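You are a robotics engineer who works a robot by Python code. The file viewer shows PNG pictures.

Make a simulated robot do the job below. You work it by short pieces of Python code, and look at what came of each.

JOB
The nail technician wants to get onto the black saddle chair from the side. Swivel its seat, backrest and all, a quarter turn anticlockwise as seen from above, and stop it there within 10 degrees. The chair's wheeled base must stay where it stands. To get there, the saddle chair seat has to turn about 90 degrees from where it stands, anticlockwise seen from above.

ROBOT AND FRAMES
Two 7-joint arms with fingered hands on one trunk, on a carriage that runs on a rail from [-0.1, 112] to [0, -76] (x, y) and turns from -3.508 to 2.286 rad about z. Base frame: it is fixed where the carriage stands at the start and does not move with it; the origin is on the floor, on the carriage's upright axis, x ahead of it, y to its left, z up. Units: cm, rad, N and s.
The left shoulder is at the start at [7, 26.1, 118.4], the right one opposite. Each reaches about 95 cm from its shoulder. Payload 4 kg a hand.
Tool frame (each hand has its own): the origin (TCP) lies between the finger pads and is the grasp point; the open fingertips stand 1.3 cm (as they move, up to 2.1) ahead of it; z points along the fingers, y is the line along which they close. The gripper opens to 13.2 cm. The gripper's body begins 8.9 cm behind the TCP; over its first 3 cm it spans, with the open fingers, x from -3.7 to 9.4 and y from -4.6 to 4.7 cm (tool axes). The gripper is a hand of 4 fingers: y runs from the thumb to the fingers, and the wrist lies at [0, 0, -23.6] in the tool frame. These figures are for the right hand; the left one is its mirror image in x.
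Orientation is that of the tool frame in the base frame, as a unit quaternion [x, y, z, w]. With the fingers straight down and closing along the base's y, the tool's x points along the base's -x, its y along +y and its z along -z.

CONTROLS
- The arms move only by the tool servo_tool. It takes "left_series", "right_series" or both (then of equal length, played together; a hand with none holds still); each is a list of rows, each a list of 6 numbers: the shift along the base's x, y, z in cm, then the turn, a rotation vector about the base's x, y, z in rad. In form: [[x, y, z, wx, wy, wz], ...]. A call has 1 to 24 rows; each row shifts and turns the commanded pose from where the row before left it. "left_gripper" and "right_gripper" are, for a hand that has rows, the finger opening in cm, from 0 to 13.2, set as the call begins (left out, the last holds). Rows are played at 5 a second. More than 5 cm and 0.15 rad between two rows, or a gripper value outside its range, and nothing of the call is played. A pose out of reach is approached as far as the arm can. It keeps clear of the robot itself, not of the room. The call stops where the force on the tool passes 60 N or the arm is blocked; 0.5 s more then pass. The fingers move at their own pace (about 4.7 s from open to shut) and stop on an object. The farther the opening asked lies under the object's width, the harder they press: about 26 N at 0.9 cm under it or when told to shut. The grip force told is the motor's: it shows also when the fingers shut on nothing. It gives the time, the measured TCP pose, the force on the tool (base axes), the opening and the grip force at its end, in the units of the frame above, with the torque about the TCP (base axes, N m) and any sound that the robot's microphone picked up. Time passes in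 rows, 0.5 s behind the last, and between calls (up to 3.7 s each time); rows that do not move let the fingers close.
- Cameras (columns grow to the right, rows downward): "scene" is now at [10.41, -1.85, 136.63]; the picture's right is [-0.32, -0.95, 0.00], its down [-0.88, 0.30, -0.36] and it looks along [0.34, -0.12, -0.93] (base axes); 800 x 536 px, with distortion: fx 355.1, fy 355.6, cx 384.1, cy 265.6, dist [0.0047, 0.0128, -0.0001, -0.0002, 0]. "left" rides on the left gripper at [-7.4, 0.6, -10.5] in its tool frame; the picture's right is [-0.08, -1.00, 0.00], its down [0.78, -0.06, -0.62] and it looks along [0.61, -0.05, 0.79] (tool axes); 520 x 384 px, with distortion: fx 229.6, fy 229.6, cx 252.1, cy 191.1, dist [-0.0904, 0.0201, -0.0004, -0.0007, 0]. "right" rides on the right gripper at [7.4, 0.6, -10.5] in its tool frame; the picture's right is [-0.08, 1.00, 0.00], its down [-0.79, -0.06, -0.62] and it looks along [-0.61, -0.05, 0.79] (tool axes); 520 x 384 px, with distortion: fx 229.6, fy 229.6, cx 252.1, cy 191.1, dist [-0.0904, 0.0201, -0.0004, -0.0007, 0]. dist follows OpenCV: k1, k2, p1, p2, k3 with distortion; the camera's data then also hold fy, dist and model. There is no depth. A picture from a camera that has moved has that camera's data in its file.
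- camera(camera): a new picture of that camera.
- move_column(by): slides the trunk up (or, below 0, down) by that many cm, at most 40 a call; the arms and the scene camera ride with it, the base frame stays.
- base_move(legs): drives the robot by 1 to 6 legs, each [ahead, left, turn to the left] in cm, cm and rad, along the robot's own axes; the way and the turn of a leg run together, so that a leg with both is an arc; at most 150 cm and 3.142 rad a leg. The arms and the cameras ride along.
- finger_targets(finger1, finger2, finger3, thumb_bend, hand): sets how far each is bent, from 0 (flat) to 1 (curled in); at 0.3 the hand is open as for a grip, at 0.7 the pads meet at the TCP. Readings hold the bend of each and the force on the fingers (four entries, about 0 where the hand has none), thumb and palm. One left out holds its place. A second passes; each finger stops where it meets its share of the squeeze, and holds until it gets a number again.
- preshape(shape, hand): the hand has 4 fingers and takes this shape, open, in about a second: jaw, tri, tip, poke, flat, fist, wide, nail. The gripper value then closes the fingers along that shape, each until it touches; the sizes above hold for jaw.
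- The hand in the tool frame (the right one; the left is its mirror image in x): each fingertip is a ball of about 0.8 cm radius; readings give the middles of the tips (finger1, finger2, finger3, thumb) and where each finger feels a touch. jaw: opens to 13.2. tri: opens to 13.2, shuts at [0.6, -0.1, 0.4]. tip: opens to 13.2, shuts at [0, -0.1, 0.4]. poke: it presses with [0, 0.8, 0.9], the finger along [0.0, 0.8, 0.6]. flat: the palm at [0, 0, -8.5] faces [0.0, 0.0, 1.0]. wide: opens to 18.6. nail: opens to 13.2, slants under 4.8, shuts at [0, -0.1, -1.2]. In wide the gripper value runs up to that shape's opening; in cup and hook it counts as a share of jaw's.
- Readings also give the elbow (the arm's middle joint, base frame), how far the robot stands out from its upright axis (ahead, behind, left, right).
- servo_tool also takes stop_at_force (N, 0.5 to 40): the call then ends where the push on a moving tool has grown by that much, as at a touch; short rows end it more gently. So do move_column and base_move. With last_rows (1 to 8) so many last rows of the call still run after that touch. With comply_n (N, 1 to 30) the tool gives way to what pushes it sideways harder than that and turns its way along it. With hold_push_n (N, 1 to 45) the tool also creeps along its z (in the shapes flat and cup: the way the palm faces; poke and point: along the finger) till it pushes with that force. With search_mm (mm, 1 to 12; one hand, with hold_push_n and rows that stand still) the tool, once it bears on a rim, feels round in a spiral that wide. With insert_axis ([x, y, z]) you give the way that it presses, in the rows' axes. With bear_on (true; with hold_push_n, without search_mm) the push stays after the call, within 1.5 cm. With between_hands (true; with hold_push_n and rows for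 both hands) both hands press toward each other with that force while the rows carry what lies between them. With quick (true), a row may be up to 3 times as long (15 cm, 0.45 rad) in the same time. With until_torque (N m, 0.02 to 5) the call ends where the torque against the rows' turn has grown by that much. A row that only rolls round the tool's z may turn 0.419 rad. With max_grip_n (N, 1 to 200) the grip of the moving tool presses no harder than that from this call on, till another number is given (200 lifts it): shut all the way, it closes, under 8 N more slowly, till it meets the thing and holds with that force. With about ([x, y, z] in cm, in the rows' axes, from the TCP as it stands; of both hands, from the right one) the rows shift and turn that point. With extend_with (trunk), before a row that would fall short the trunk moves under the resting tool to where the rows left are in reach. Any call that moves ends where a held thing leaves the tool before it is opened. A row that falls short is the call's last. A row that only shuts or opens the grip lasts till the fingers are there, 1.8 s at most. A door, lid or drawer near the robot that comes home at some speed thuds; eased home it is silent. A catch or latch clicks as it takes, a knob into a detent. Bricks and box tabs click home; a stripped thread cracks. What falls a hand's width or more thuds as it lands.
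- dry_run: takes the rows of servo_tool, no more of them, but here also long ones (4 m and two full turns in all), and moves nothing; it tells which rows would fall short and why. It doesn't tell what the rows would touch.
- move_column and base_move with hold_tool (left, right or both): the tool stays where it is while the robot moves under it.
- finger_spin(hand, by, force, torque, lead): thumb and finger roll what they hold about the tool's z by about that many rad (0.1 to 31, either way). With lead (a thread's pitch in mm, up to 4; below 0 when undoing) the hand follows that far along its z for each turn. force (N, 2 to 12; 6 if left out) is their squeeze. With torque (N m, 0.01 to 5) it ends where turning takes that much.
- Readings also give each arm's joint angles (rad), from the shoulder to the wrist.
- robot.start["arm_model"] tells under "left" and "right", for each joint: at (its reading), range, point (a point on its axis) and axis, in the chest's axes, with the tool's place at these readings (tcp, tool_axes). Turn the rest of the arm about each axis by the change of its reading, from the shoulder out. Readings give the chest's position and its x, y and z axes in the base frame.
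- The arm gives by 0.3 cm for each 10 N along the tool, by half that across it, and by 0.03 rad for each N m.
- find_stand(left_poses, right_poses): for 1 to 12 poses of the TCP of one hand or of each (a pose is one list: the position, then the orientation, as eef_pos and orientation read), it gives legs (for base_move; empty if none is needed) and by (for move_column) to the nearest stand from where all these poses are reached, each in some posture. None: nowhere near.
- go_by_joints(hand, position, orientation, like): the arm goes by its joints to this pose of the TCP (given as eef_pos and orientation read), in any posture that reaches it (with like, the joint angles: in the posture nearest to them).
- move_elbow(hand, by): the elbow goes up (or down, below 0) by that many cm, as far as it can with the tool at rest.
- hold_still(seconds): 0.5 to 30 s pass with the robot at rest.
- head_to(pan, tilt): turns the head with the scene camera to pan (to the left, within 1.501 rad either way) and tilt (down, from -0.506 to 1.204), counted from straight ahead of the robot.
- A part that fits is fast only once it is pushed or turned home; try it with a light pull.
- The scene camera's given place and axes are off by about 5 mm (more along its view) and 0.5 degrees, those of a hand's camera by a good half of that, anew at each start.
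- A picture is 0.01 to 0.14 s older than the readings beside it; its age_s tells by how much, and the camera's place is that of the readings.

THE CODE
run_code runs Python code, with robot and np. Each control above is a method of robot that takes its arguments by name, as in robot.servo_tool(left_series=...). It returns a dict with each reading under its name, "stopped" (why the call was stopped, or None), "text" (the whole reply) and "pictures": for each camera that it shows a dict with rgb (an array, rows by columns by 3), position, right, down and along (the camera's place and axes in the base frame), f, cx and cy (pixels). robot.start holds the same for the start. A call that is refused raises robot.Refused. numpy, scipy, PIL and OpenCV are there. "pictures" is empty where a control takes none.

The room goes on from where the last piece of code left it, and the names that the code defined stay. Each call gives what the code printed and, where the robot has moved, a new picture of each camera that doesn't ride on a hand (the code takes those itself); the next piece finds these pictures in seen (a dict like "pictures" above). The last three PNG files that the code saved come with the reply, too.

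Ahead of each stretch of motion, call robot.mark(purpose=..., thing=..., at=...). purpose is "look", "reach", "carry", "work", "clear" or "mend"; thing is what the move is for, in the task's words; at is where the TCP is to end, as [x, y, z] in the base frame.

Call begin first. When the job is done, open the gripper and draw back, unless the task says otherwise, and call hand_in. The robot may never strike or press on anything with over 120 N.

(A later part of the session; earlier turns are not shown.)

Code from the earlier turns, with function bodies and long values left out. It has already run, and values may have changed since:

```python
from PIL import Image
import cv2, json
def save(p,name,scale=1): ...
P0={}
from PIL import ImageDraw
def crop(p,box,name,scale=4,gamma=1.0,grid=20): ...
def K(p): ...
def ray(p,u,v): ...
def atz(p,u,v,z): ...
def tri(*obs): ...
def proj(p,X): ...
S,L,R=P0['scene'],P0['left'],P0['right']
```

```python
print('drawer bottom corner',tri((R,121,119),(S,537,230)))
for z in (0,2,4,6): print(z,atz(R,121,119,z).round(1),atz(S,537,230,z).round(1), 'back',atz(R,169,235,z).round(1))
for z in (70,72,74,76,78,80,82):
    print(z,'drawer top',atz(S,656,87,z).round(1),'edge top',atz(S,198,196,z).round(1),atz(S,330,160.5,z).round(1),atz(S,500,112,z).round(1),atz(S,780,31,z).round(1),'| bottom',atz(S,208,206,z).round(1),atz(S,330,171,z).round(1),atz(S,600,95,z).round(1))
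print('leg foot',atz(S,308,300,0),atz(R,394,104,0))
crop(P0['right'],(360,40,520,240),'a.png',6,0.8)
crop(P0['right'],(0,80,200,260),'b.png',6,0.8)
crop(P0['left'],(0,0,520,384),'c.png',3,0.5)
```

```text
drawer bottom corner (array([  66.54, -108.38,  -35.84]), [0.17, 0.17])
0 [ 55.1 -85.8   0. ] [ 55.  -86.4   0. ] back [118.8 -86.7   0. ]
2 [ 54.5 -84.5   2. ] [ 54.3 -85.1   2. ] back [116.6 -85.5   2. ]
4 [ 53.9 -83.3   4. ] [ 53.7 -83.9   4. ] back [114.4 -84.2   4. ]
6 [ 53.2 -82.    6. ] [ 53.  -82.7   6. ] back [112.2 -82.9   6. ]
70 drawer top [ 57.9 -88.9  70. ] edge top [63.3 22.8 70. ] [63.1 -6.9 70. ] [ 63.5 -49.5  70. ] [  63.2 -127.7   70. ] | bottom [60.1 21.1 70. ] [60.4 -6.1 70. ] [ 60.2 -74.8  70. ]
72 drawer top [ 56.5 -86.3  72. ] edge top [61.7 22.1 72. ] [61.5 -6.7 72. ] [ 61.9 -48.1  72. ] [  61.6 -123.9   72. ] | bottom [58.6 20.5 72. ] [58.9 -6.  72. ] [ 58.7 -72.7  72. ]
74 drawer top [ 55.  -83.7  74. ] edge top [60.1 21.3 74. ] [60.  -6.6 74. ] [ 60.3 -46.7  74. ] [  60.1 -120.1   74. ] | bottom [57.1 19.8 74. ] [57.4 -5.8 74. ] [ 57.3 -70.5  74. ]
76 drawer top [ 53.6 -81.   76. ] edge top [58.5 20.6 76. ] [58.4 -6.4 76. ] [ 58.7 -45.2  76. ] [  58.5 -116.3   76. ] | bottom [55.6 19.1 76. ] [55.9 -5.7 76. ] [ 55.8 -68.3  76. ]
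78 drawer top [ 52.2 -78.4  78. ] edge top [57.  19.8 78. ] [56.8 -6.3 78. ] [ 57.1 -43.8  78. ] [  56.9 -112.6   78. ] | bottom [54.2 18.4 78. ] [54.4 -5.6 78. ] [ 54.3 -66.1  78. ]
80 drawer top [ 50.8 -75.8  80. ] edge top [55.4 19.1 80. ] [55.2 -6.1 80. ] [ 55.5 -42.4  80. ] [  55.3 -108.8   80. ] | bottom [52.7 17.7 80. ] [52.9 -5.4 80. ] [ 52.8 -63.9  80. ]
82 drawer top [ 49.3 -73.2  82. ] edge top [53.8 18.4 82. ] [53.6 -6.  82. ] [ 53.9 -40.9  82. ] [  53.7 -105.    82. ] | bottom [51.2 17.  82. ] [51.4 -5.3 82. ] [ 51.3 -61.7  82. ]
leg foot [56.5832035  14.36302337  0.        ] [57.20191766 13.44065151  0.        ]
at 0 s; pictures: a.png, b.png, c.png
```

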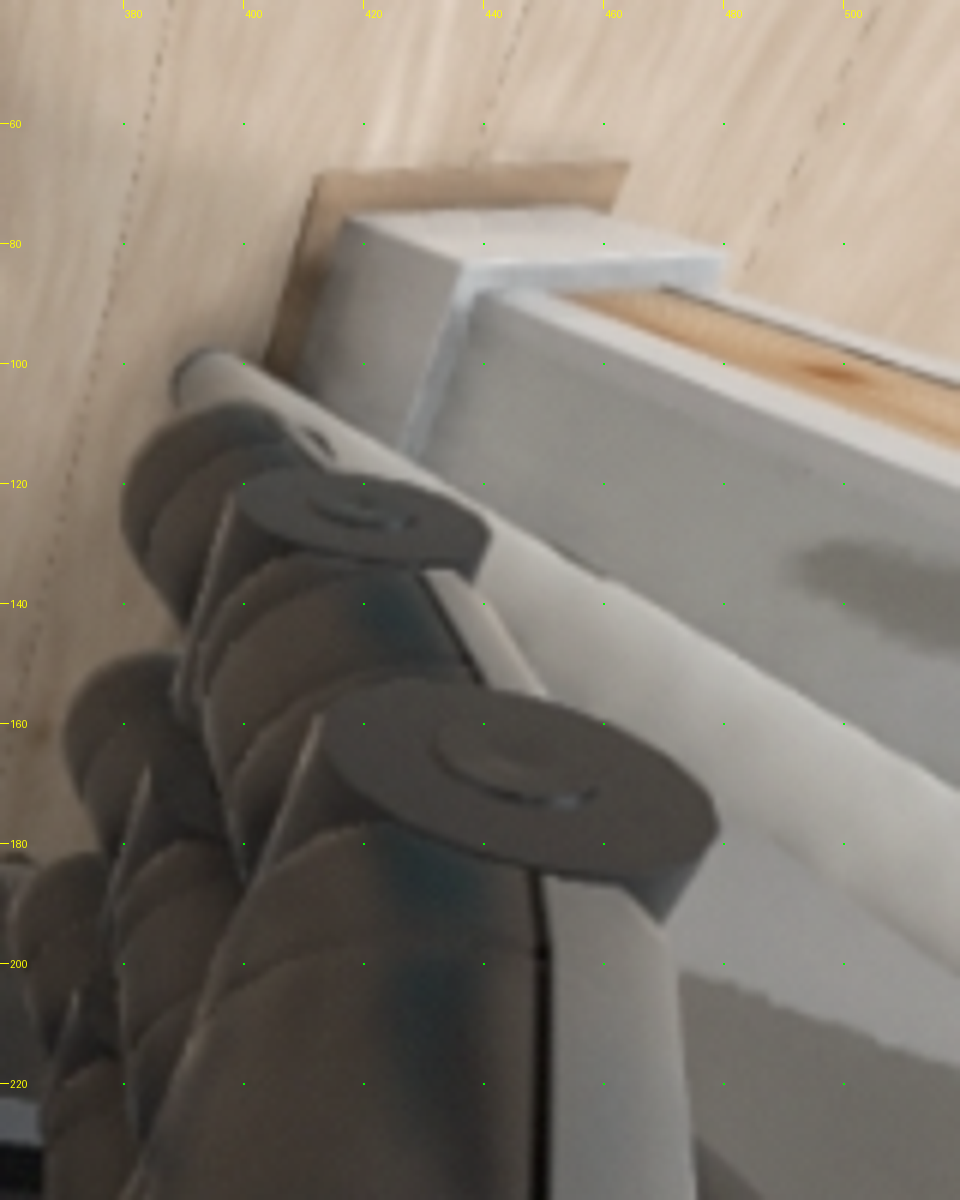

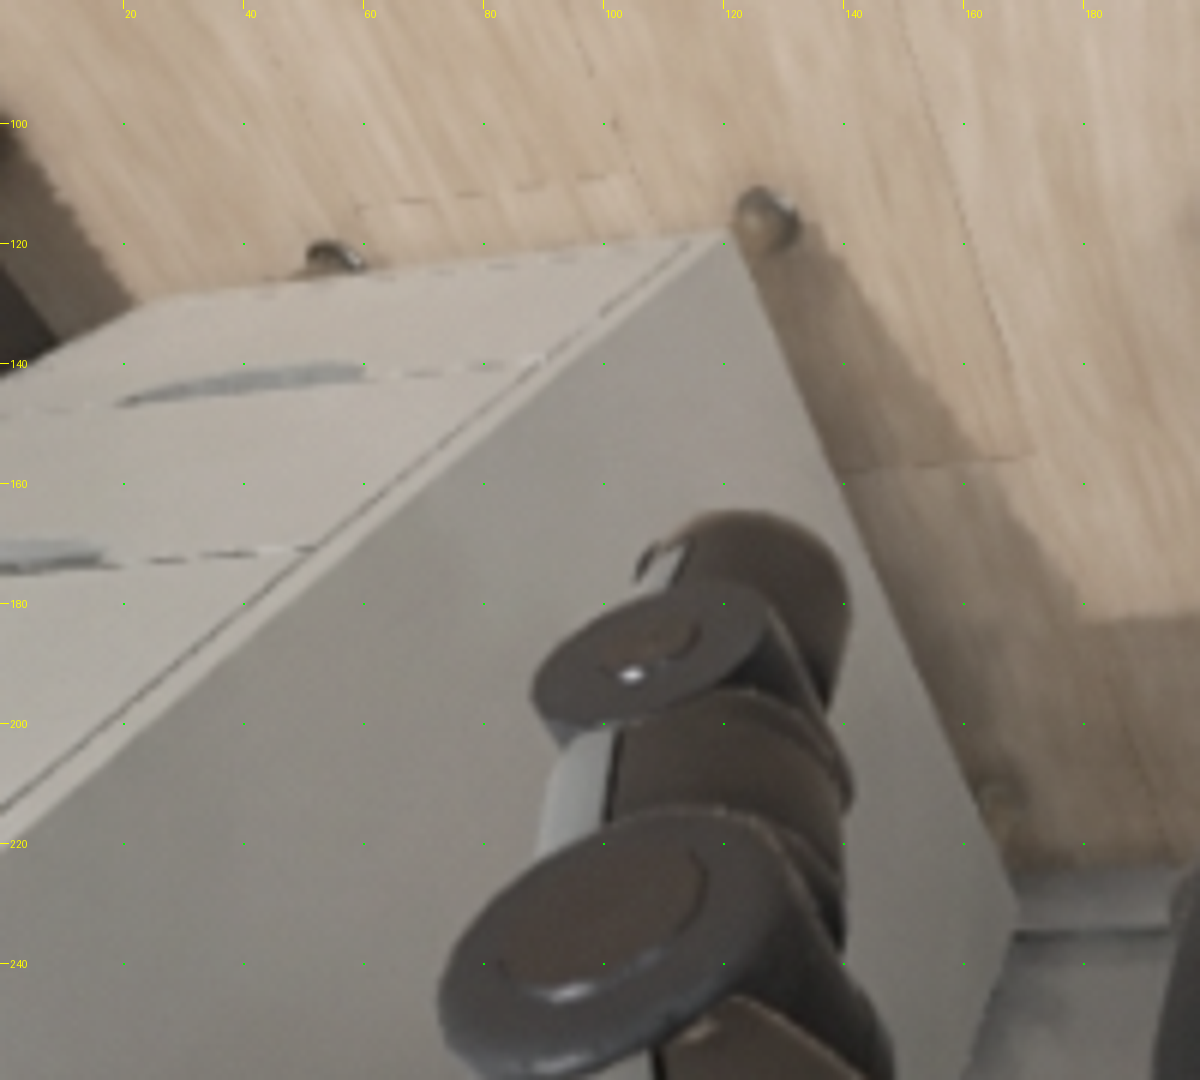

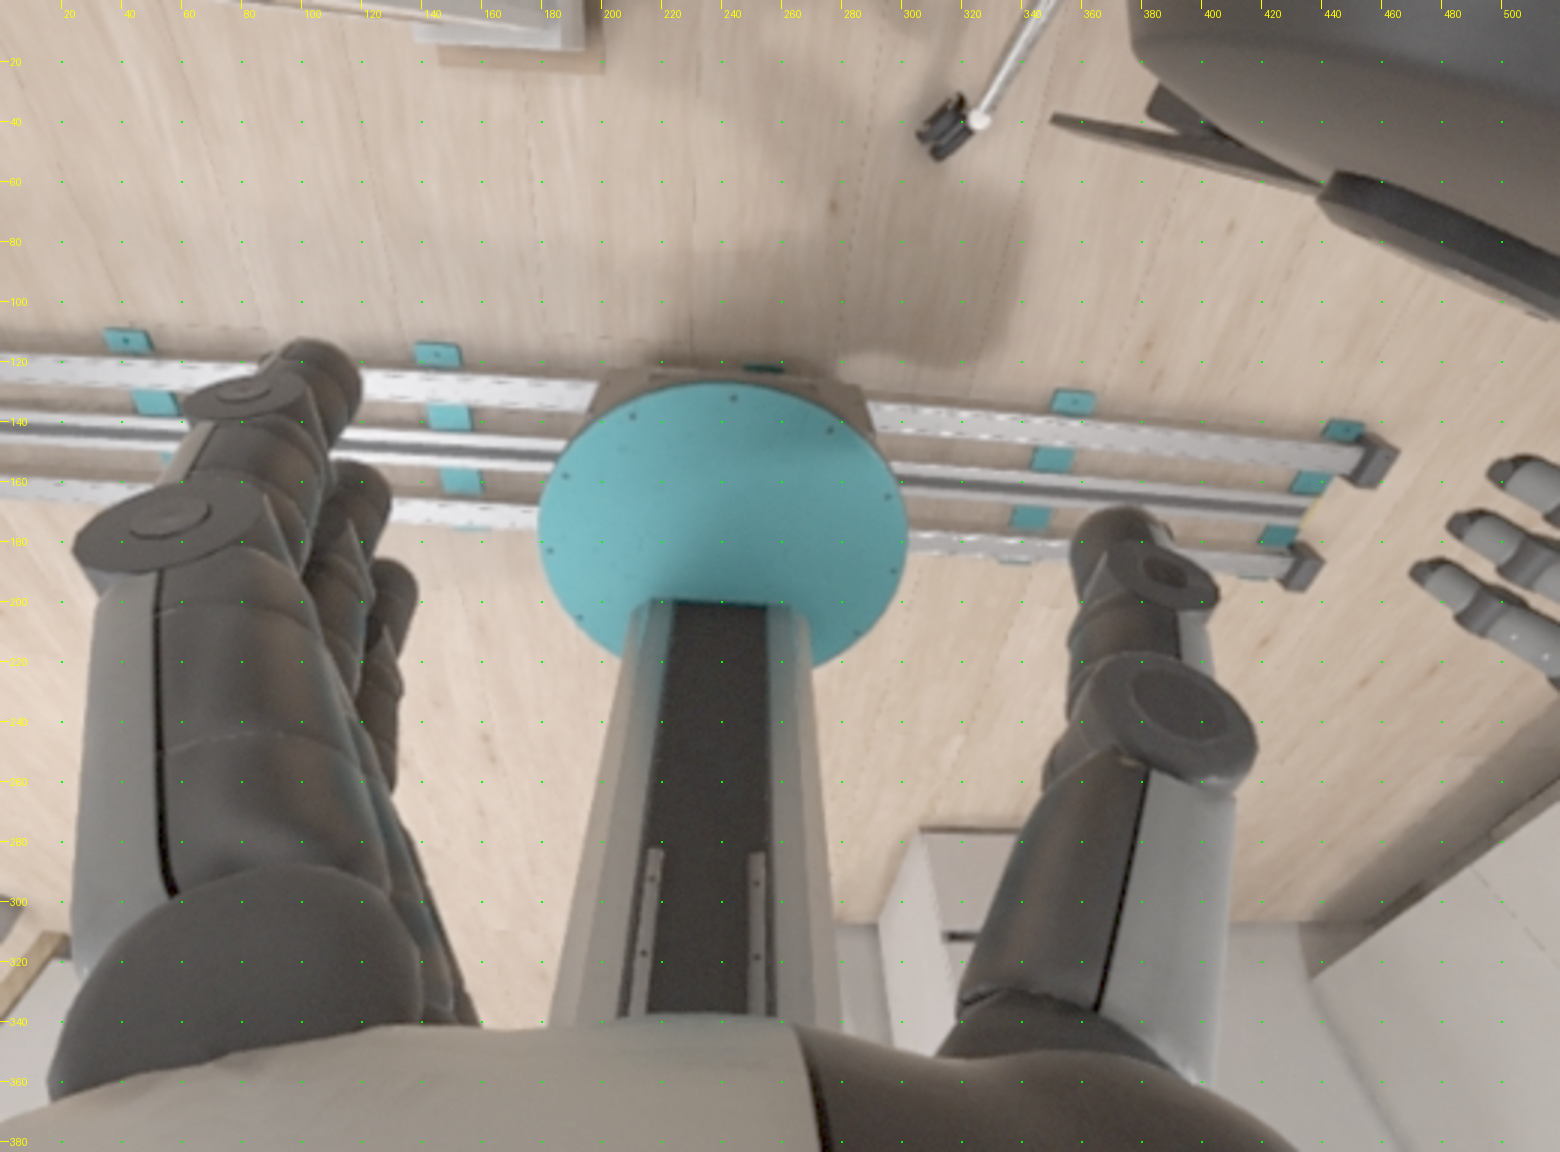

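```python
from scipy.optimize import least_squares
from scipy.spatial.transform import Rotation as Rot
from scipy.spatial import ConvexHull
def adj(p,d):
    q=dict(p);M=Rot.from_rotvec(d[3:]).as_matrix()
    q['position']=p['position']+d[:3]
    for k in('right','down','along'):q[k]=M@p[k]
    return q
def linedist(p,X1,X2,uv):
    o,d=ray(p,*uv);n=np.cross(X1-o,X2-o);n/=np.linalg.norm(n);return d@n*p['f']
def res(x,show=False):
    cx,cy,Rr,ph,zt,zh,th,rs,zs,ws,rb,zb,wb=x[:13]
    s,l,r=adj(S,x[13:19]),adj(L,x[19:25]),adj(R,x[25:31])
    c=np.array([cx,cy,0.]);tip=lambda k:c+[Rr*np.cos(ph+k*2*np.pi/5),Rr*np.sin(ph+k*2*np.pi/5),zt]
    H=c+[0,0,zh];er=np.array([np.cos(th),np.sin(th),0]);et=np.array([-np.sin(th),np.cos(th),0]);ez=np.array([0,0,1.])
    o=[]
    for p,X,uv,sg in[(r,tip(0),(300.5,79),1),(l,tip(0),(326,39.5),1),(r,tip(1),(204,120),1),(r,tip(-1),(348,160),1.3),(s,tip(-1),(334.5,243.3),1),
       (r,c+er*rs+et*ws+ez*zs,(328,203.6),1),(s,c+er*rs+et*ws+ez*zs,(449,217),.7),(l,c+er*rs+et*ws+ez*zs,(512,105),2),
       (s,c+er*rs-et*ws+ez*zs,(410,221),.7),(l,c+er*rs-et*ws+ez*zs,(454,78),2),
       (r,c+er*rb+et*wb+ez*zb,(293,96.7),1),(s,c+er*rb+et*wb+ez*zb,(418.5,274),1),(r,c+er*rb-et*wb+ez*zb,(304,97.7),1),(s,c+er*rb-et*wb+ez*zb,(410,274.7),1)]:
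        o+=list((proj(p,X)[0]-uv)/sg)
    for p,k,uv in[(r,0,(278.5,158)),(r,1,(266,162)),(r,-1,(290,165.3)),(s,0,(403,230)),(s,0,(404,285)),(s,-1,(380,229)),(s,1,(433,232.7)),(s,1,(458,243)),(l,0,(349,1))]:
        o.append(linedist(p,tip(k),H,uv))
    o.append(linedist(r,c,H,(275.5,175)))
    for i,(a,b) in enumerate([(.5,.009),(.3,.005),(.3,.005)]):
        d=x[13+6*i:19+6*i];o+=list(d[:3]/a)+list(d[3:]/b)
    return np.array(o)
x0=np.r_[72,-31,28,np.radians(162),9.3,14,np.radians(168),28,65,4.6,26,23,1.4,np.zeros(18)]
f=least_squares(res,x0);print(f.x.round(3));print(f.fun.round(1))
cov=np.linalg.inv(f.jac.T@f.jac);print(np.sqrt(np.diag(cov))[:13].round(3))
fb=f.x.copy();C=np.array([fb[0],fb[1],0]);TH0=fb[6];print(np.degrees(fb[[3,6]]))
Sa,La,Ra=adj(S,fb[13:19]),adj(L,fb[19:25]),adj(R,fb[25:31])
def back(x,th=None):
    r0,z0,a,b,n,t,cv,tl,ed=x
    th=TH0 if th is None else th
    er=np.array([np.cos(th),np.sin(th),0]);et=np.array([-np.sin(th),np.cos(th),0]);ez=np.array([0,0,1.])
    ph=np.linspace(0,2*np.pi,90,endpoint=False);pts=[]
    for ins,w in[(ed,-t/2),(0.3*ed,-t/2+.3*ed),(0,-t/2+ed),(0,t/2-ed),(0.3*ed,t/2-.3*ed),(ed,t/2)]:
        u=(a-ins)*np.sign(np.cos(ph))*abs(np.cos(ph))**(2/n);v=(b-ins)*np.sign(np.sin(ph))*abs(np.sin(ph))**(2/n)
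        rr=r0+w-cv*(u/a)**2+tl*v
        pts.append(C+np.outer(rr,er)+np.outer(u,et)+np.outer(z0+v-tl*w,ez))
    return np.vstack(pts)
sil=[(Sa,[(359.5,205),(361.5,195),(368,185.5),(380,178),(400,171.5),(420,168),(440,166),(460,165.3),(475,167),(485,171),(491,174.5),(362,215),(368,222),(378,226),(390,227),(410,227),(440,224)]),
(Ra,[(191.5,260),(192,278),(201,305),(213,319),(230,335),(246,343),(197,228),(205,213),(220,194),(240,183),(260,178),(290,177),(320,179),(476,231),(500,254),(519,275),(490,368),(519,360)]),
(La,[(375,0),(377,16),(386,27),(400,37),(415,48),(440,61)])]
def res2(x):
    X=back(x);o=[]
    for p,uvs in sil:
        Y=X-p['position'];n=np.stack([Y@p['right'],Y@p['down']],1)/(Y@p['along'])[:,None]
        eq=ConvexHull(n).equations
        for uv in uvs:
            _,d=ray(p,*uv);m=np.array([d@p['right'],d@p['down']])/(d@p['along'])
            o.append((eq[:,:2]@m+eq[:,2]).max()*np.median(Y@p['along'])/0.2)
    o+=[(x[5]-4.5)/2,(x[8]-1.2)/.5,(x[6]-1.5)/2]
    return o
g=least_squares(res2,[24,66,15,10,2.7,4.5,1.5,0.05,1.2],diff_step=1e-3);print(g.x.round(2),g.fun.round(1));fk=g.x
def over(p,X,name,box,scale=4,gamma=.6):
    crop(p,box,name,scale,gamma);im=Image.open(name);d=ImageDraw.Draw(im)
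    X=np.array(X);X=X[(X-p['position'])@p['along']>1]
    for u,v in proj(p,X):
        x=(u-box[0]+.5)*scale;y=(v-box[1]+.5)*scale
        if abs(x)<1e4 and abs(y)<1e4:d.ellipse([x-1,y-1,x+1,y+1],fill=(255,0,0))
    im.save(name)
over(Sa,back(fk),'a.png',(300,110,540,300),5);over(Ra,back(fk),'b.png',(0,0,520,384),2)
print('switch',tri((Ra,200,331),(Sa,480,133)),'box corner',tri((Ra,174,319),(Sa,494,132)))
```

```text
[ 7.1252e+01 -3.1004e+01  2.7416e+01  2.8020e+00  1.0202e+01  1.5153e+01
  2.9210e+00  2.7233e+01  6.5275e+01  4.4790e+00  2.6021e+01  2.4815e+01
  1.3720e+00  2.1700e-01 -2.8800e-01  1.5300e-01 -6.0000e-03 -2.0000e-03
  2.0000e-03 -7.9000e-02  1.1500e-01 -8.8000e-02  1.0000e-03 -1.0000e-03
 -1.0000e-03  0.0000e+00 -1.1000e-02  3.3000e-02  2.0000e-03  1.0000e-03
 -1.0000e-03]
[ 1.6  1.9  0.1 -0.3 -1.2 -0.6  1.5 -2.3  1.2  1.3 -0.1 -0.   0.   0.1
 -0.2  0.4  0.3 -0.5 -0.1 -0.1  0.  -0.2 -0.3  0.2  0.2  0.6  0.1  0.3
 -1.2 -0.1  0.1  0.2  1.4  0.4 -0.4 -0.7  0.1 -0.3  0.4 -0.6  0.3 -0.7
 -0.2  0.3 -0.3  0.4 -0.3  0.3 -0.3 -0.2  0.  -0.   0.1  0.4  0.3 -0.2]
[0.658 0.394 0.444 0.008 1.275 1.271 0.008 0.545 0.353 0.096 0.509 1.148
 0.141]
[160.52904121 167.36875385]
[23.5  67.57 15.83  9.87  2.59  3.24 -0.32 -0.07  1.74] [-1.1 -1.2 -0.5 -0.1  0.2  0.5  0.7  0.7  0.2 -1.4 -1.7 -0.9 -0.2  0.2
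 -0.3  0.1 -0.1  0.6  1.   1.5  0.6  0.4 -1.   0.5 -0.5 -0.   0.   0.3
  0.1  0.1 -0.9 -0.4  0.1 -1.1  1.   1.1  0.1 -0.1 -0.5  0.5  0.6 -0.6
  1.1 -0.9]
switch (array([ 60.68, -44.06,  69.28]), [0.33, 0.33]) box corner (array([ 60.98, -48.2 ,  67.68]), [0.13, 0.13])
at 0 s; pictures: a.png, b.png
```

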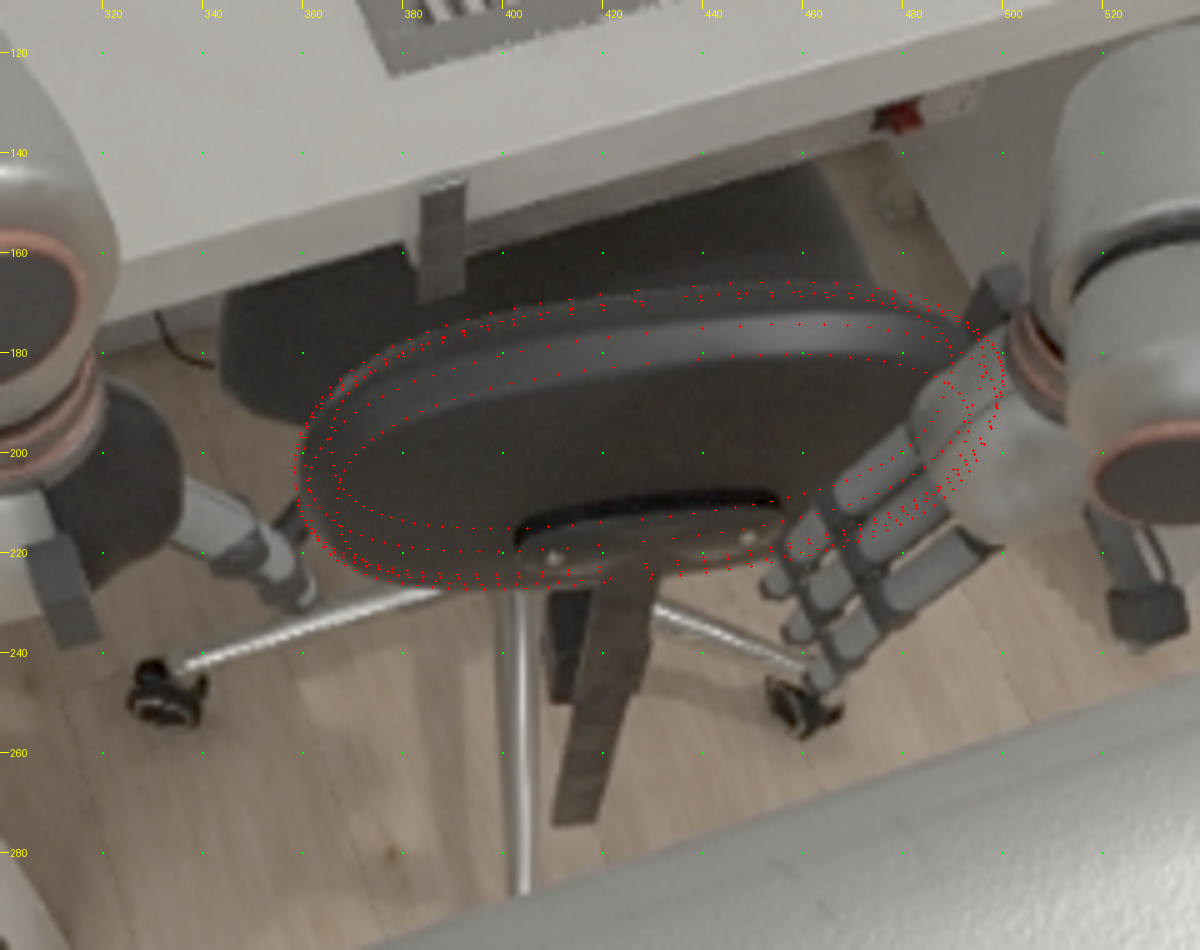

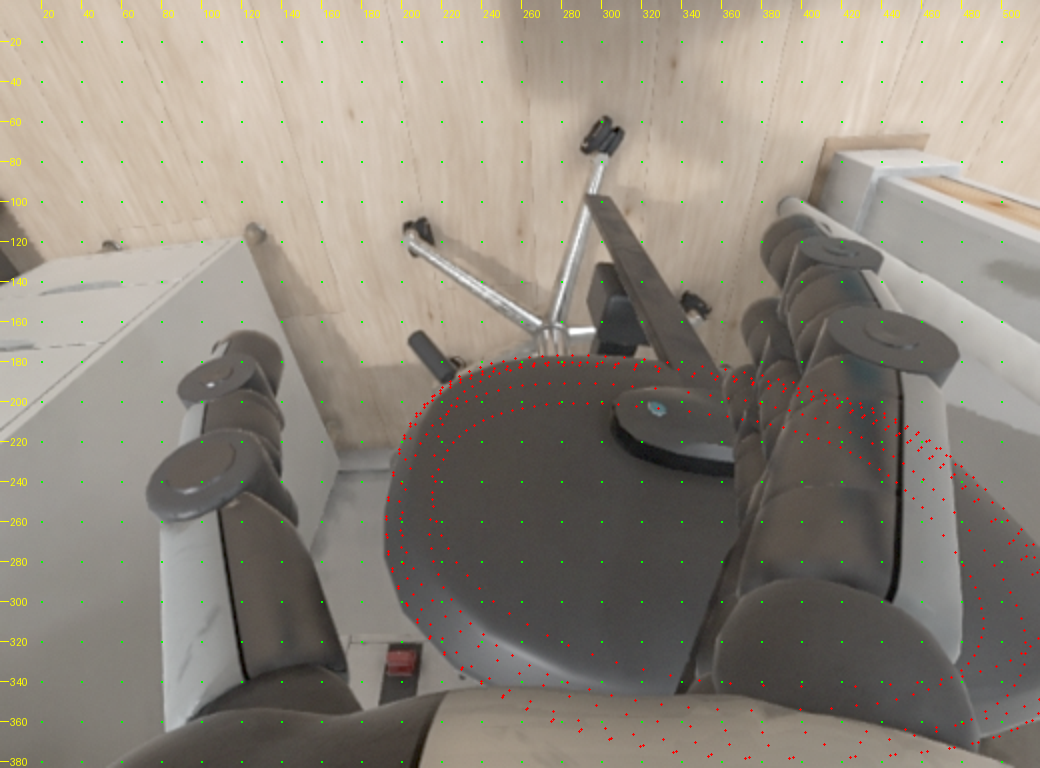

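```python
print('skirting corner',tri((Ra,436,83),(La,194,15),(Sa,295,318)),tri((Ra,480,81),(La,138,13),(Sa,256,332)))
print('floor', atz(Ra,417,75,0),atz(Ra,412,69,0),atz(La,200,23,0))
print('wall corner',tri((Ra,439,88),(Sa,288,318)))
print('right wall floor',atz(La,432,307,0),atz(La,519,245,0),atz(Ra,0,123,0),atz(Ra,9,136,0))
AM=robot.start['arm_model']
def fkin(q,side='left',chest=np.array([0,0,118.16])):
    m=AM[side];M=np.eye(3);t=np.zeros(3);pts=[];axs=[]
    for i in range(7):
        p=np.array(m['point'][i]);a=np.array(m['axis'][i]);a=a/np.linalg.norm(a)
        pts.append(M@p+t+chest);axs.append(M@a)
        Ri=Rot.from_rotvec(a*(q[i]-m['at'][i])).as_matrix()
        t=M@(p-Ri@p)+t;M=M@Ri
    return M@np.array(m['tcp'])+t+chest,M@np.array(m['tool_axes']).T,np.array(pts),np.array(axs)
def ik(p,M,q0,chest,side='left'):
    lo,hi=np.array(AM[side]['range']).T
    def r(q):
        a,B,_,_=fkin(q,side,chest);return np.r_[a-p,30*Rot.from_matrix(B@M.T).as_rotvec(),0.3*(q-q0)]
    s=least_squares(r,np.clip(q0,lo+.01,hi-.01),bounds=(lo,hi));return s.x,np.linalg.norm(s.fun[:6])
def ori(psi,phi):
    z=np.array([np.cos(psi)*np.cos(phi),np.sin(psi)*np.cos(phi),-np.sin(phi)]);y=np.array([-np.sin(psi),np.cos(psi),0]);return np.stack([np.cross(y,z),y,z],1)
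def cp(th,r,u,z): return C+r*np.array([np.cos(th),np.sin(th),0])+u*np.array([-np.sin(th),np.cos(th),0])+[0,0,z]
rad=np.radians
poses=[list(cp(TH0+a,23.5,-11.5,67))+list(Rot.from_matrix(ori(TH0+a+rad(90+22),rad(10))).as_quat()) for a in rad([0,30,60,90,97])]
print(np.round(poses,2));print(robot.find_stand(left_poses=[[float(v) for v in p] for p in poses])['text'])
q=np.array(robot.start['left_joint angles']);p0,M0,_,_=fkin(q)
for yb in np.linspace(0,-40,9):
    ch=np.array([0,yb,118.16]);q,e=ik(p0,M0,q,ch);_,_,pts,ax=fkin(q,'left',ch);print(yb,q.round(2),pts[3].round(1),pts[4].round(1),(pts[5]+10*ax[5]).round(1))
```

```text
skirting corner (array([47.92, 17.55, 11.84]), [0.57, 0.81, 0.51]) (array([47.92, 32.8 , 10.55]), [0.23, 0.35, 0.3])
floor [47.5958343  19.07845677  0.        ] [45.64394561 16.72043485  0.        ] [46.20576426 17.45690155  0.        ]
wall corner (array([49.42, 20.73, 10.02]), [0.03, 0.03])
right wall floor [-145.48996061 -182.81646324    0.        ] [ -54.58784369 -192.55612076    0.        ] [  50.98799927 -135.4777944     0.        ] [  56.43191861 -135.80423319    0.        ]
[[ 5.084e+01 -1.464e+01  6.700e+01  5.000e-01  5.800e-01 -4.200e-01
   4.900e-01]
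 [ 4.539e+01 -2.704e+01  6.700e+01  3.300e-01  6.900e-01 -2.700e-01
   5.800e-01]
 [ 4.687e+01 -4.050e+01  6.700e+01  1.400e-01  7.500e-01 -1.200e-01
   6.300e-01]
 [ 5.489e+01 -5.142e+01  6.700e+01 -6.000e-02  7.600e-01  5.000e-02
   6.400e-01]
 [ 5.750e+01 -5.326e+01  6.700e+01 -1.100e-01  7.600e-01  9.000e-02
   6.400e-01]]
legs: [[0.02, -44.95, 0.0]]
by: -20.0
0.0 [ 1.05  0.27 -1.39  1.75 -2.06  1.68 -0.16] [ 39.2  33.  100.5] [ 43.7  23.  100.2] [ 50.8   1.5 102.8]
-5.0 [ 1.05  0.41 -1.38  1.85 -2.04  1.67 -0.2 ] [ 38.  33. 101.] [ 42.9  23.1 100.6] [ 50.8   1.9 102.7]
-10.0 [ 1.04  0.54 -1.37  1.92 -2.02  1.64 -0.25] [ 36.2  32.8 101.8] [ 41.6  23.2 101.2] [ 50.7   2.4 102.7]
-15.0 [ 1.03  0.69 -1.36  1.98 -2.    1.6  -0.33] [ 33.8  32.4 103. ] [ 39.9  23.2 102. ] [ 50.4   3.1 102.7]
-20.0 [ 1.02  0.83 -1.35  2.02 -1.98  1.55 -0.42] [ 30.8  31.5 104.5] [ 37.7  23.  103.1] [ 50.1   4.  102.7]
-25.0 [ 1.01  0.97 -1.34  2.03 -1.95  1.5  -0.53] [ 27.4  30.1 106.2] [ 35.2  22.5 104.3] [ 49.6   4.9 102.7]
-30.0 [ 1.    1.1  -1.33  2.02 -1.92  1.44 -0.65] [ 23.9  27.9 108.2] [ 32.6  21.5 105.7] [ 48.9   6.  102.7]
-35.0 [ 0.98  1.22 -1.32  1.99 -1.88  1.37 -0.79] [ 20.5  25.  110.1] [ 29.9  20.  107.1] [ 48.    7.  102.7]
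-40.0 [ 0.97  1.32 -1.32  1.94 -1.83  1.31 -0.93] [ 17.4  21.5 111.9] [ 27.3  18.  108.5] [ 46.9   7.9 102.7]
at 0 s; pictures: scene
```

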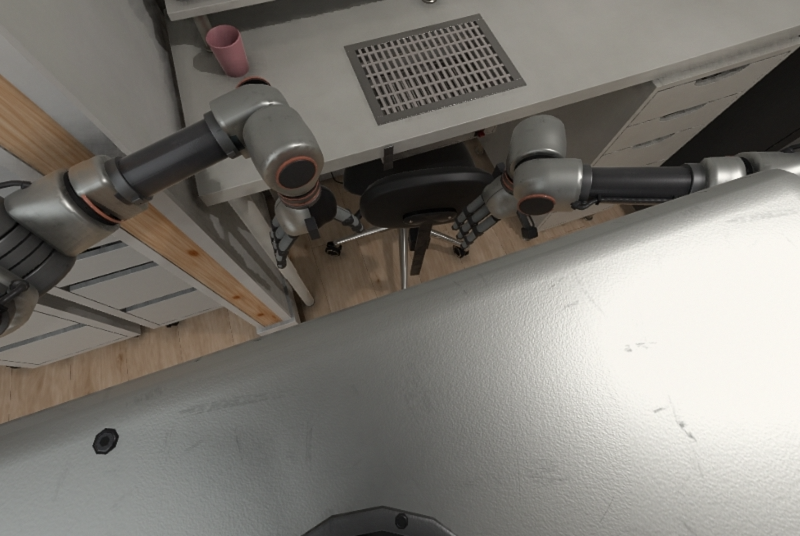

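```python
from scipy.spatial.transform import Slerp
boxes={'desk':([54,-135,77.5],[115,19.5,82]),'wall':([49.3,20.7,0],[150,31,250]),'hook':([52.8,-20,73.5],[56,-15,82]),'dust':([59.5,-48.5,67.3],[82,-17,78]),'drawer':([51,-125,0],[115,-78,78]),'leg':([54.8,11.6,0],[59.3,16.2,78])}
def bd(p,b):
    lo,hi=map(np.array,b);d=np.maximum(lo-p,p-hi);return np.linalg.norm(np.maximum(d,0))+min(d.max(),0)
def spheres(q,ch,op=9):
    p,M,pts,ax=fkin(q,'left',ch);s=[]
    for t in np.linspace(0,1,7):s.append(('fore',pts[3]+(pts[5]-pts[3])*t,5))
    for t in np.linspace(0,1,5):s.append(('fore2',pts[4]+(pts[5]+6*ax[5]-pts[4])*t,4.7))
    s.append(('wristback',pts[5]-2*M[:,2],5))
    for z in(-20,-16,-12):s.append(('hand',p+M@[0,0,z],5))
    s.append(('cam',p+M@[-7.4,.6,-10.5],2.5))
    for x in(-2.3,2.3):
        s.append(('tip',p+M@[x,op/2+.8,.5],1));s.append(('knuckle',p+M@[x,6.6,-4],1.6));s.append(('knuckle',p+M@[x,5,-8],1.7))
    s.append(('thumb',p+M@[0,-op/2-1,.4],1));s.append(('thumbk',p+M@[0,-6.8,-4],1.6))
    return s
def clear(q,ch,op=9,th=None):
    sp=spheres(q,ch,op);o=sorted((round(bd(c,b)-r,1),n,k) for n,c,r in sp for k,b in boxes.items())[0]
    X=back(fk,th);o2=sorted((round(np.linalg.norm(X-c,axis=1).min()-r,1),n) for n,c,r in sp)[0]
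    return o,o2
DEL=rad(22);PHI=rad(10);ZG=67
pg=cp(TH0,23.5,-11.5,ZG);Mg=ori(TH0+rad(90)+DEL,PHI)
pp=cp(TH0,24.3,-20.5,ZG+.5);Mp=ori(TH0+rad(90+42),rad(14));print(pp)
def bez(P,t):
    P=[np.array(a,float) for a in P]
    while len(P)>1:P=[a+(b-a)*t for a,b in zip(P,P[1:])]
    return P[0]
def sl(Ma,Mb,t):return Slerp([0,1],Rot.from_matrix([Ma,Mb]))(t).as_matrix()
for yb,dz in[(-42,0),(-42,-12)]:
    print('---',yb,dz);q=np.array(robot.start['left_joint angles'])
    for t in np.linspace(0,1,9):ch=np.array([0,yb*t,118.16+dz*t]);q,e=ik(p0,M0,q,ch)
    path=[(bez([p0,[43,-1,69],pp],t),sl(M0,Mp,t),TH0) for t in np.linspace(0,1,8)]+[(bez([pp,pg],t),sl(Mp,Mg,t),TH0) for t in(.33,.66,1)]+[(cp(TH0+a,23.5,-11.5,ZG),ori(TH0+a+rad(90)+DEL,PHI),TH0+a) for a in rad(np.arange(12,97,12))]
    for p,M,th in path:
        q,e=ik(p,M,q,ch);_,_,pts,_=fkin(q,'left',ch);print(p.round(0),q.round(2),round(e,2),pts[3].round(0),pts[5].round(0),*clear(q,ch,9,th))
```

```text
[52.02261082 -5.68607019 67.5       ]
--- -42 0
[41. -0. 79.] [ 0.96  1.36 -1.32  1.91 -1.81  1.29 -0.99] 0.0 [ 16.  20. 113.] [ 41.  -0. 103.] (np.float64(7.0), 'cam', 'desk') (np.float64(11.8), 'thumb')
[42. -0. 76.] [ 0.88  1.43 -1.36  1.92 -1.82  0.97 -1.16] 0.0 [ 14.  21. 113.] [ 38.   2. 100.] (np.float64(6.4), 'cam', 'desk') (np.float64(10.8), 'thumb')
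[43. -1. 74.] [ 0.79  1.46 -1.41  1.87 -1.75  0.63 -1.41] 0.0 [ 12.  21. 113.] [36.  5. 96.] (np.float64(6.2), 'cam', 'desk') (np.float64(9.9), 'thumb')
[44. -2. 72.] [ 0.62  1.45 -1.41  1.77 -1.37  0.3  -1.99] 0.02 [ 12.  21. 112.] [34.  7. 92.] (np.float64(5.7), 'knuckle', 'desk') (np.float64(8.8), 'thumb')
[46. -2. 70.] [-0.11  1.29 -0.7   1.68 -0.82  0.3  -2.83] 0.03 [  8.  19. 106.] [34. 10. 87.] (np.float64(4.9), 'knuckle', 'desk') (np.float64(7.7), 'thumb')
[47. -3. 69.] [-0.26  0.85 -0.14  1.45 -1.13  0.77 -3.  ] 0.02 [ 3. 12. 93.] [35. 12. 82.] (np.float64(4.5), 'knuckle', 'desk') (np.float64(6.2), 'thumb')
[50. -4. 68.] [-0.12  0.46  0.28  1.36 -1.57  1.24 -3.  ] 4.43 [ 6.  1. 85.] [37. 11. 82.] (np.float64(2.6), 'knuckle', 'desk') (np.float64(3.8), 'thumb')
[52. -6. 68.] [-0.04  0.42  0.28  1.34 -1.57  1.31 -3.  ] 10.16 [ 9. -0. 84.] [40. 10. 83.] (np.float64(-0.3), 'knuckle', 'desk') (np.float64(1.7), 'thumb')
[52. -9. 67.] [-0.01  0.41  0.23  1.33 -1.57  1.37 -3.  ] 11.04 [10. -1. 84.] [42.  8. 83.] (np.float64(-0.7), 'knuckle', 'desk') (np.float64(1.8), 'thumb')
[ 51. -12.  67.] [ 0.02  0.4   0.18  1.33 -1.57  1.44 -3.  ] 11.93 [11. -1. 84.] [43.  6. 83.] (np.float64(-1.0), 'knuckle', 'desk') (np.float64(0.9), 'tip')
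[ 51. -15.  67.] [ 0.06  0.38  0.12  1.32 -1.57  1.49 -3.  ] 12.85 [12. -2. 84.] [45.  4. 83.] (np.float64(-1.4), 'tip', 'hook') (np.float64(0.2), 'knuckle')
[ 48. -19.  67.] [-0.11  0.34  0.08  1.49 -1.57  1.24 -3.  ] 10.02 [ 6. -3. 83.] [39. -1. 81.] (np.float64(-1.8), 'knuckle', 'hook') (np.float64(1.5), 'knuckle')
[ 46. -24.  67.] [-0.25  0.33 -0.05  1.63 -1.57  0.87 -3.  ] 7.9 [ 1. -4. 83.] [34. -7. 79.] (np.float64(0.8), 'knuckle', 'hook') (np.float64(2.2), 'knuckle')
[ 45. -30.  67.] [-0.31  0.35 -0.3   1.7  -1.57  0.41 -3.  ] 6.11 [-1. -4. 84.] [ 30. -15.  78.] (np.float64(4.4), 'knuckle', 'hook') (np.float64(2.2), 'hand')
[ 45. -35.  67.] [-0.03  0.55 -0.89  1.54 -2.1  -0.37 -2.18] 0.02 [ 8.  2. 85.] [ 26. -23.  71.] (np.float64(8.7), 'tip', 'desk') (np.float64(2.8), 'hand')
[ 47. -41.  67.] [-0.17  0.23 -0.71  1.45 -2.03 -0.4  -2.52] 0.01 [ 3. -9. 82.] [ 25. -32.  71.] (np.float64(8.4), 'tip', 'desk') (np.float64(2.8), 'hand')
[ 49. -45.  67.] [-0.16 -0.06 -0.64  1.26 -2.05 -0.56 -2.66] 0.0 [  4. -20.  81.] [ 26. -42.  71.] (np.float64(7.4), 'tip', 'dust') (np.float64(2.8), 'hand')
[ 53. -50.  67.] [-0.04 -0.3  -0.58  0.96 -2.09 -0.8  -2.66] 0.0 [  8. -28.  83.] [ 30. -51.  71.] (np.float64(5.1), 'tip', 'dust') (np.float64(2.8), 'hand')
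[ 57. -53.  67.] [ 0.47 -0.4  -1.6   0.42 -0.88 -1.37 -2.49] 0.32 [ 22. -33.  89.] [ 35. -59.  71.] (np.float64(2.0), 'tip', 'dust') (np.float64(2.8), 'hand')
--- -42 -12
[41. -0. 79.] [ 1.11  1.42 -1.17  2.01 -1.65  1.55 -1.  ] 0.0 [ 15.  21. 104.] [ 41.  -0. 103.] (np.float64(7.0), 'cam', 'desk') (np.float64(11.8), 'thumb')
[42. -0. 76.] [ 1.04  1.54 -1.23  2.05 -1.66  1.22 -1.18] 0.0 [ 11.  21. 105.] [ 38.   2. 100.] (np.float64(6.4), 'cam', 'desk') (np.float64(10.8), 'thumb')
[43. -1. 74.] [ 0.97  1.61 -1.32  2.04 -1.61  0.87 -1.42] 0.0 [  9.  21. 106.] [36.  5. 96.] (np.float64(6.2), 'cam', 'desk') (np.float64(9.9), 'thumb')
[44. -2. 72.] [ 0.9   1.63 -1.43  1.98 -1.4   0.54 -1.82] 0.01 [  8.  21. 106.] [34.  7. 92.] (np.float64(5.7), 'knuckle', 'desk') (np.float64(8.8), 'thumb')
[46. -2. 70.] [ 0.89  1.61 -1.65  1.94 -0.74  0.27 -2.69] 0.03 [  8.  21. 105.] [34. 10. 87.] (np.float64(4.9), 'knuckle', 'desk') (np.float64(7.7), 'thumb')
[47. -3. 69.] [-0.44  1.3  -0.19  1.79 -0.71  0.48 -3.  ] 0.03 [ 5. 20. 95.] [35. 12. 82.] (np.float64(4.5), 'knuckle', 'desk') (np.float64(6.2), 'thumb')
[50. -4. 68.] [-0.23  0.78  0.09  1.54 -1.16  1.02 -3.  ] 0.02 [ 4. 11. 80.] [37. 13. 78.] (np.float64(4.2), 'knuckle', 'desk') (np.float64(4.6), 'thumb')
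[52. -6. 68.] [ 0.03  0.36  0.46  1.43 -1.57  1.54 -3.  ] 3.88 [11. -1. 72.] [40. 13. 77.] (np.float64(2.2), 'knuckle', 'desk') (np.float64(2.2), 'thumb')
[52. -9. 67.] [ 0.06  0.34  0.42  1.42 -1.57  1.61 -3.  ] 4.62 [12. -2. 72.] [42. 11. 77.] (np.float64(2.0), 'knuckle', 'desk') (np.float64(2.3), 'thumb')
[ 51. -12.  67.] [ 0.09  0.32  0.37  1.41 -1.57  1.67 -3.  ] 5.36 [13. -3. 72.] [44.  9. 76.] (np.float64(1.9), 'cam', 'desk') (np.float64(1.9), 'tip')
[ 51. -15.  67.] [ 0.13  0.3   0.31  1.4  -1.57  1.73 -3.  ] 6.14 [14. -4. 72.] [46.  7. 76.] (np.float64(0.5), 'tip', 'hook') (np.float64(1.4), 'knuckle')
[ 48. -19.  67.] [-0.07  0.23  0.29  1.62 -1.57  1.47 -3.  ] 3.62 [ 7. -7. 70.] [39.  2. 75.] (np.float64(0.4), 'knuckle', 'hook') (np.float64(2.5), 'knuckle')
[ 46. -24.  67.] [-0.27  0.21  0.15  1.8  -1.57  1.09 -3.  ] 2.04 [ 0. -8. 70.] [33. -5. 73.] (np.float64(2.3), 'knuckle', 'hook') (np.float64(2.6), 'hand')
[ 45. -30.  67.] [-0.38  0.28 -0.13  1.9  -1.58  0.57 -3.  ] 0.74 [-4. -6. 72.] [ 29. -14.  72.] (np.float64(5.2), 'knuckle', 'hook') (np.float64(2.7), 'hand')
[ 45. -35.  67.] [-0.45  0.05 -0.19  1.92 -1.83  0.38 -2.98] 0.0 [ -6. -15.  71.] [ 26. -23.  71.] (np.float64(8.7), 'tip', 'desk') (np.float64(2.8), 'hand')
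[ 47. -41.  67.] [-0.48 -0.21 -0.25  1.85 -2.04  0.18 -3.  ] 0.0 [ -7. -24.  73.] [ 25. -32.  71.] (np.float64(8.4), 'tip', 'desk') (np.float64(2.8), 'hand')
[ 49. -45.  67.] [-0.44 -0.37 -0.35  1.68 -2.17 -0.13 -3.  ] 0.0 [ -5. -30.  74.] [ 26. -42.  71.] (np.float64(7.4), 'tip', 'dust') (np.float64(2.8), 'hand')
[ 53. -50.  67.] [-0.22 -0.4  -0.51  1.36 -2.06 -0.61 -3.  ] 1.04 [  2. -32.  73.] [ 29. -51.  70.] (np.float64(5.2), 'tip', 'dust') (np.float64(2.8), 'tip')
[ 57. -53.  67.] [ 0.18 -0.4  -0.86  0.96 -1.57 -1.19 -3.  ] 0.26 [ 15. -33.  74.] [ 35. -59.  71.] (np.float64(1.9), 'tip', 'dust') (np.float64(2.7), 'knuckle')
at 0 s; pictures: none, as the robot has not moved
```

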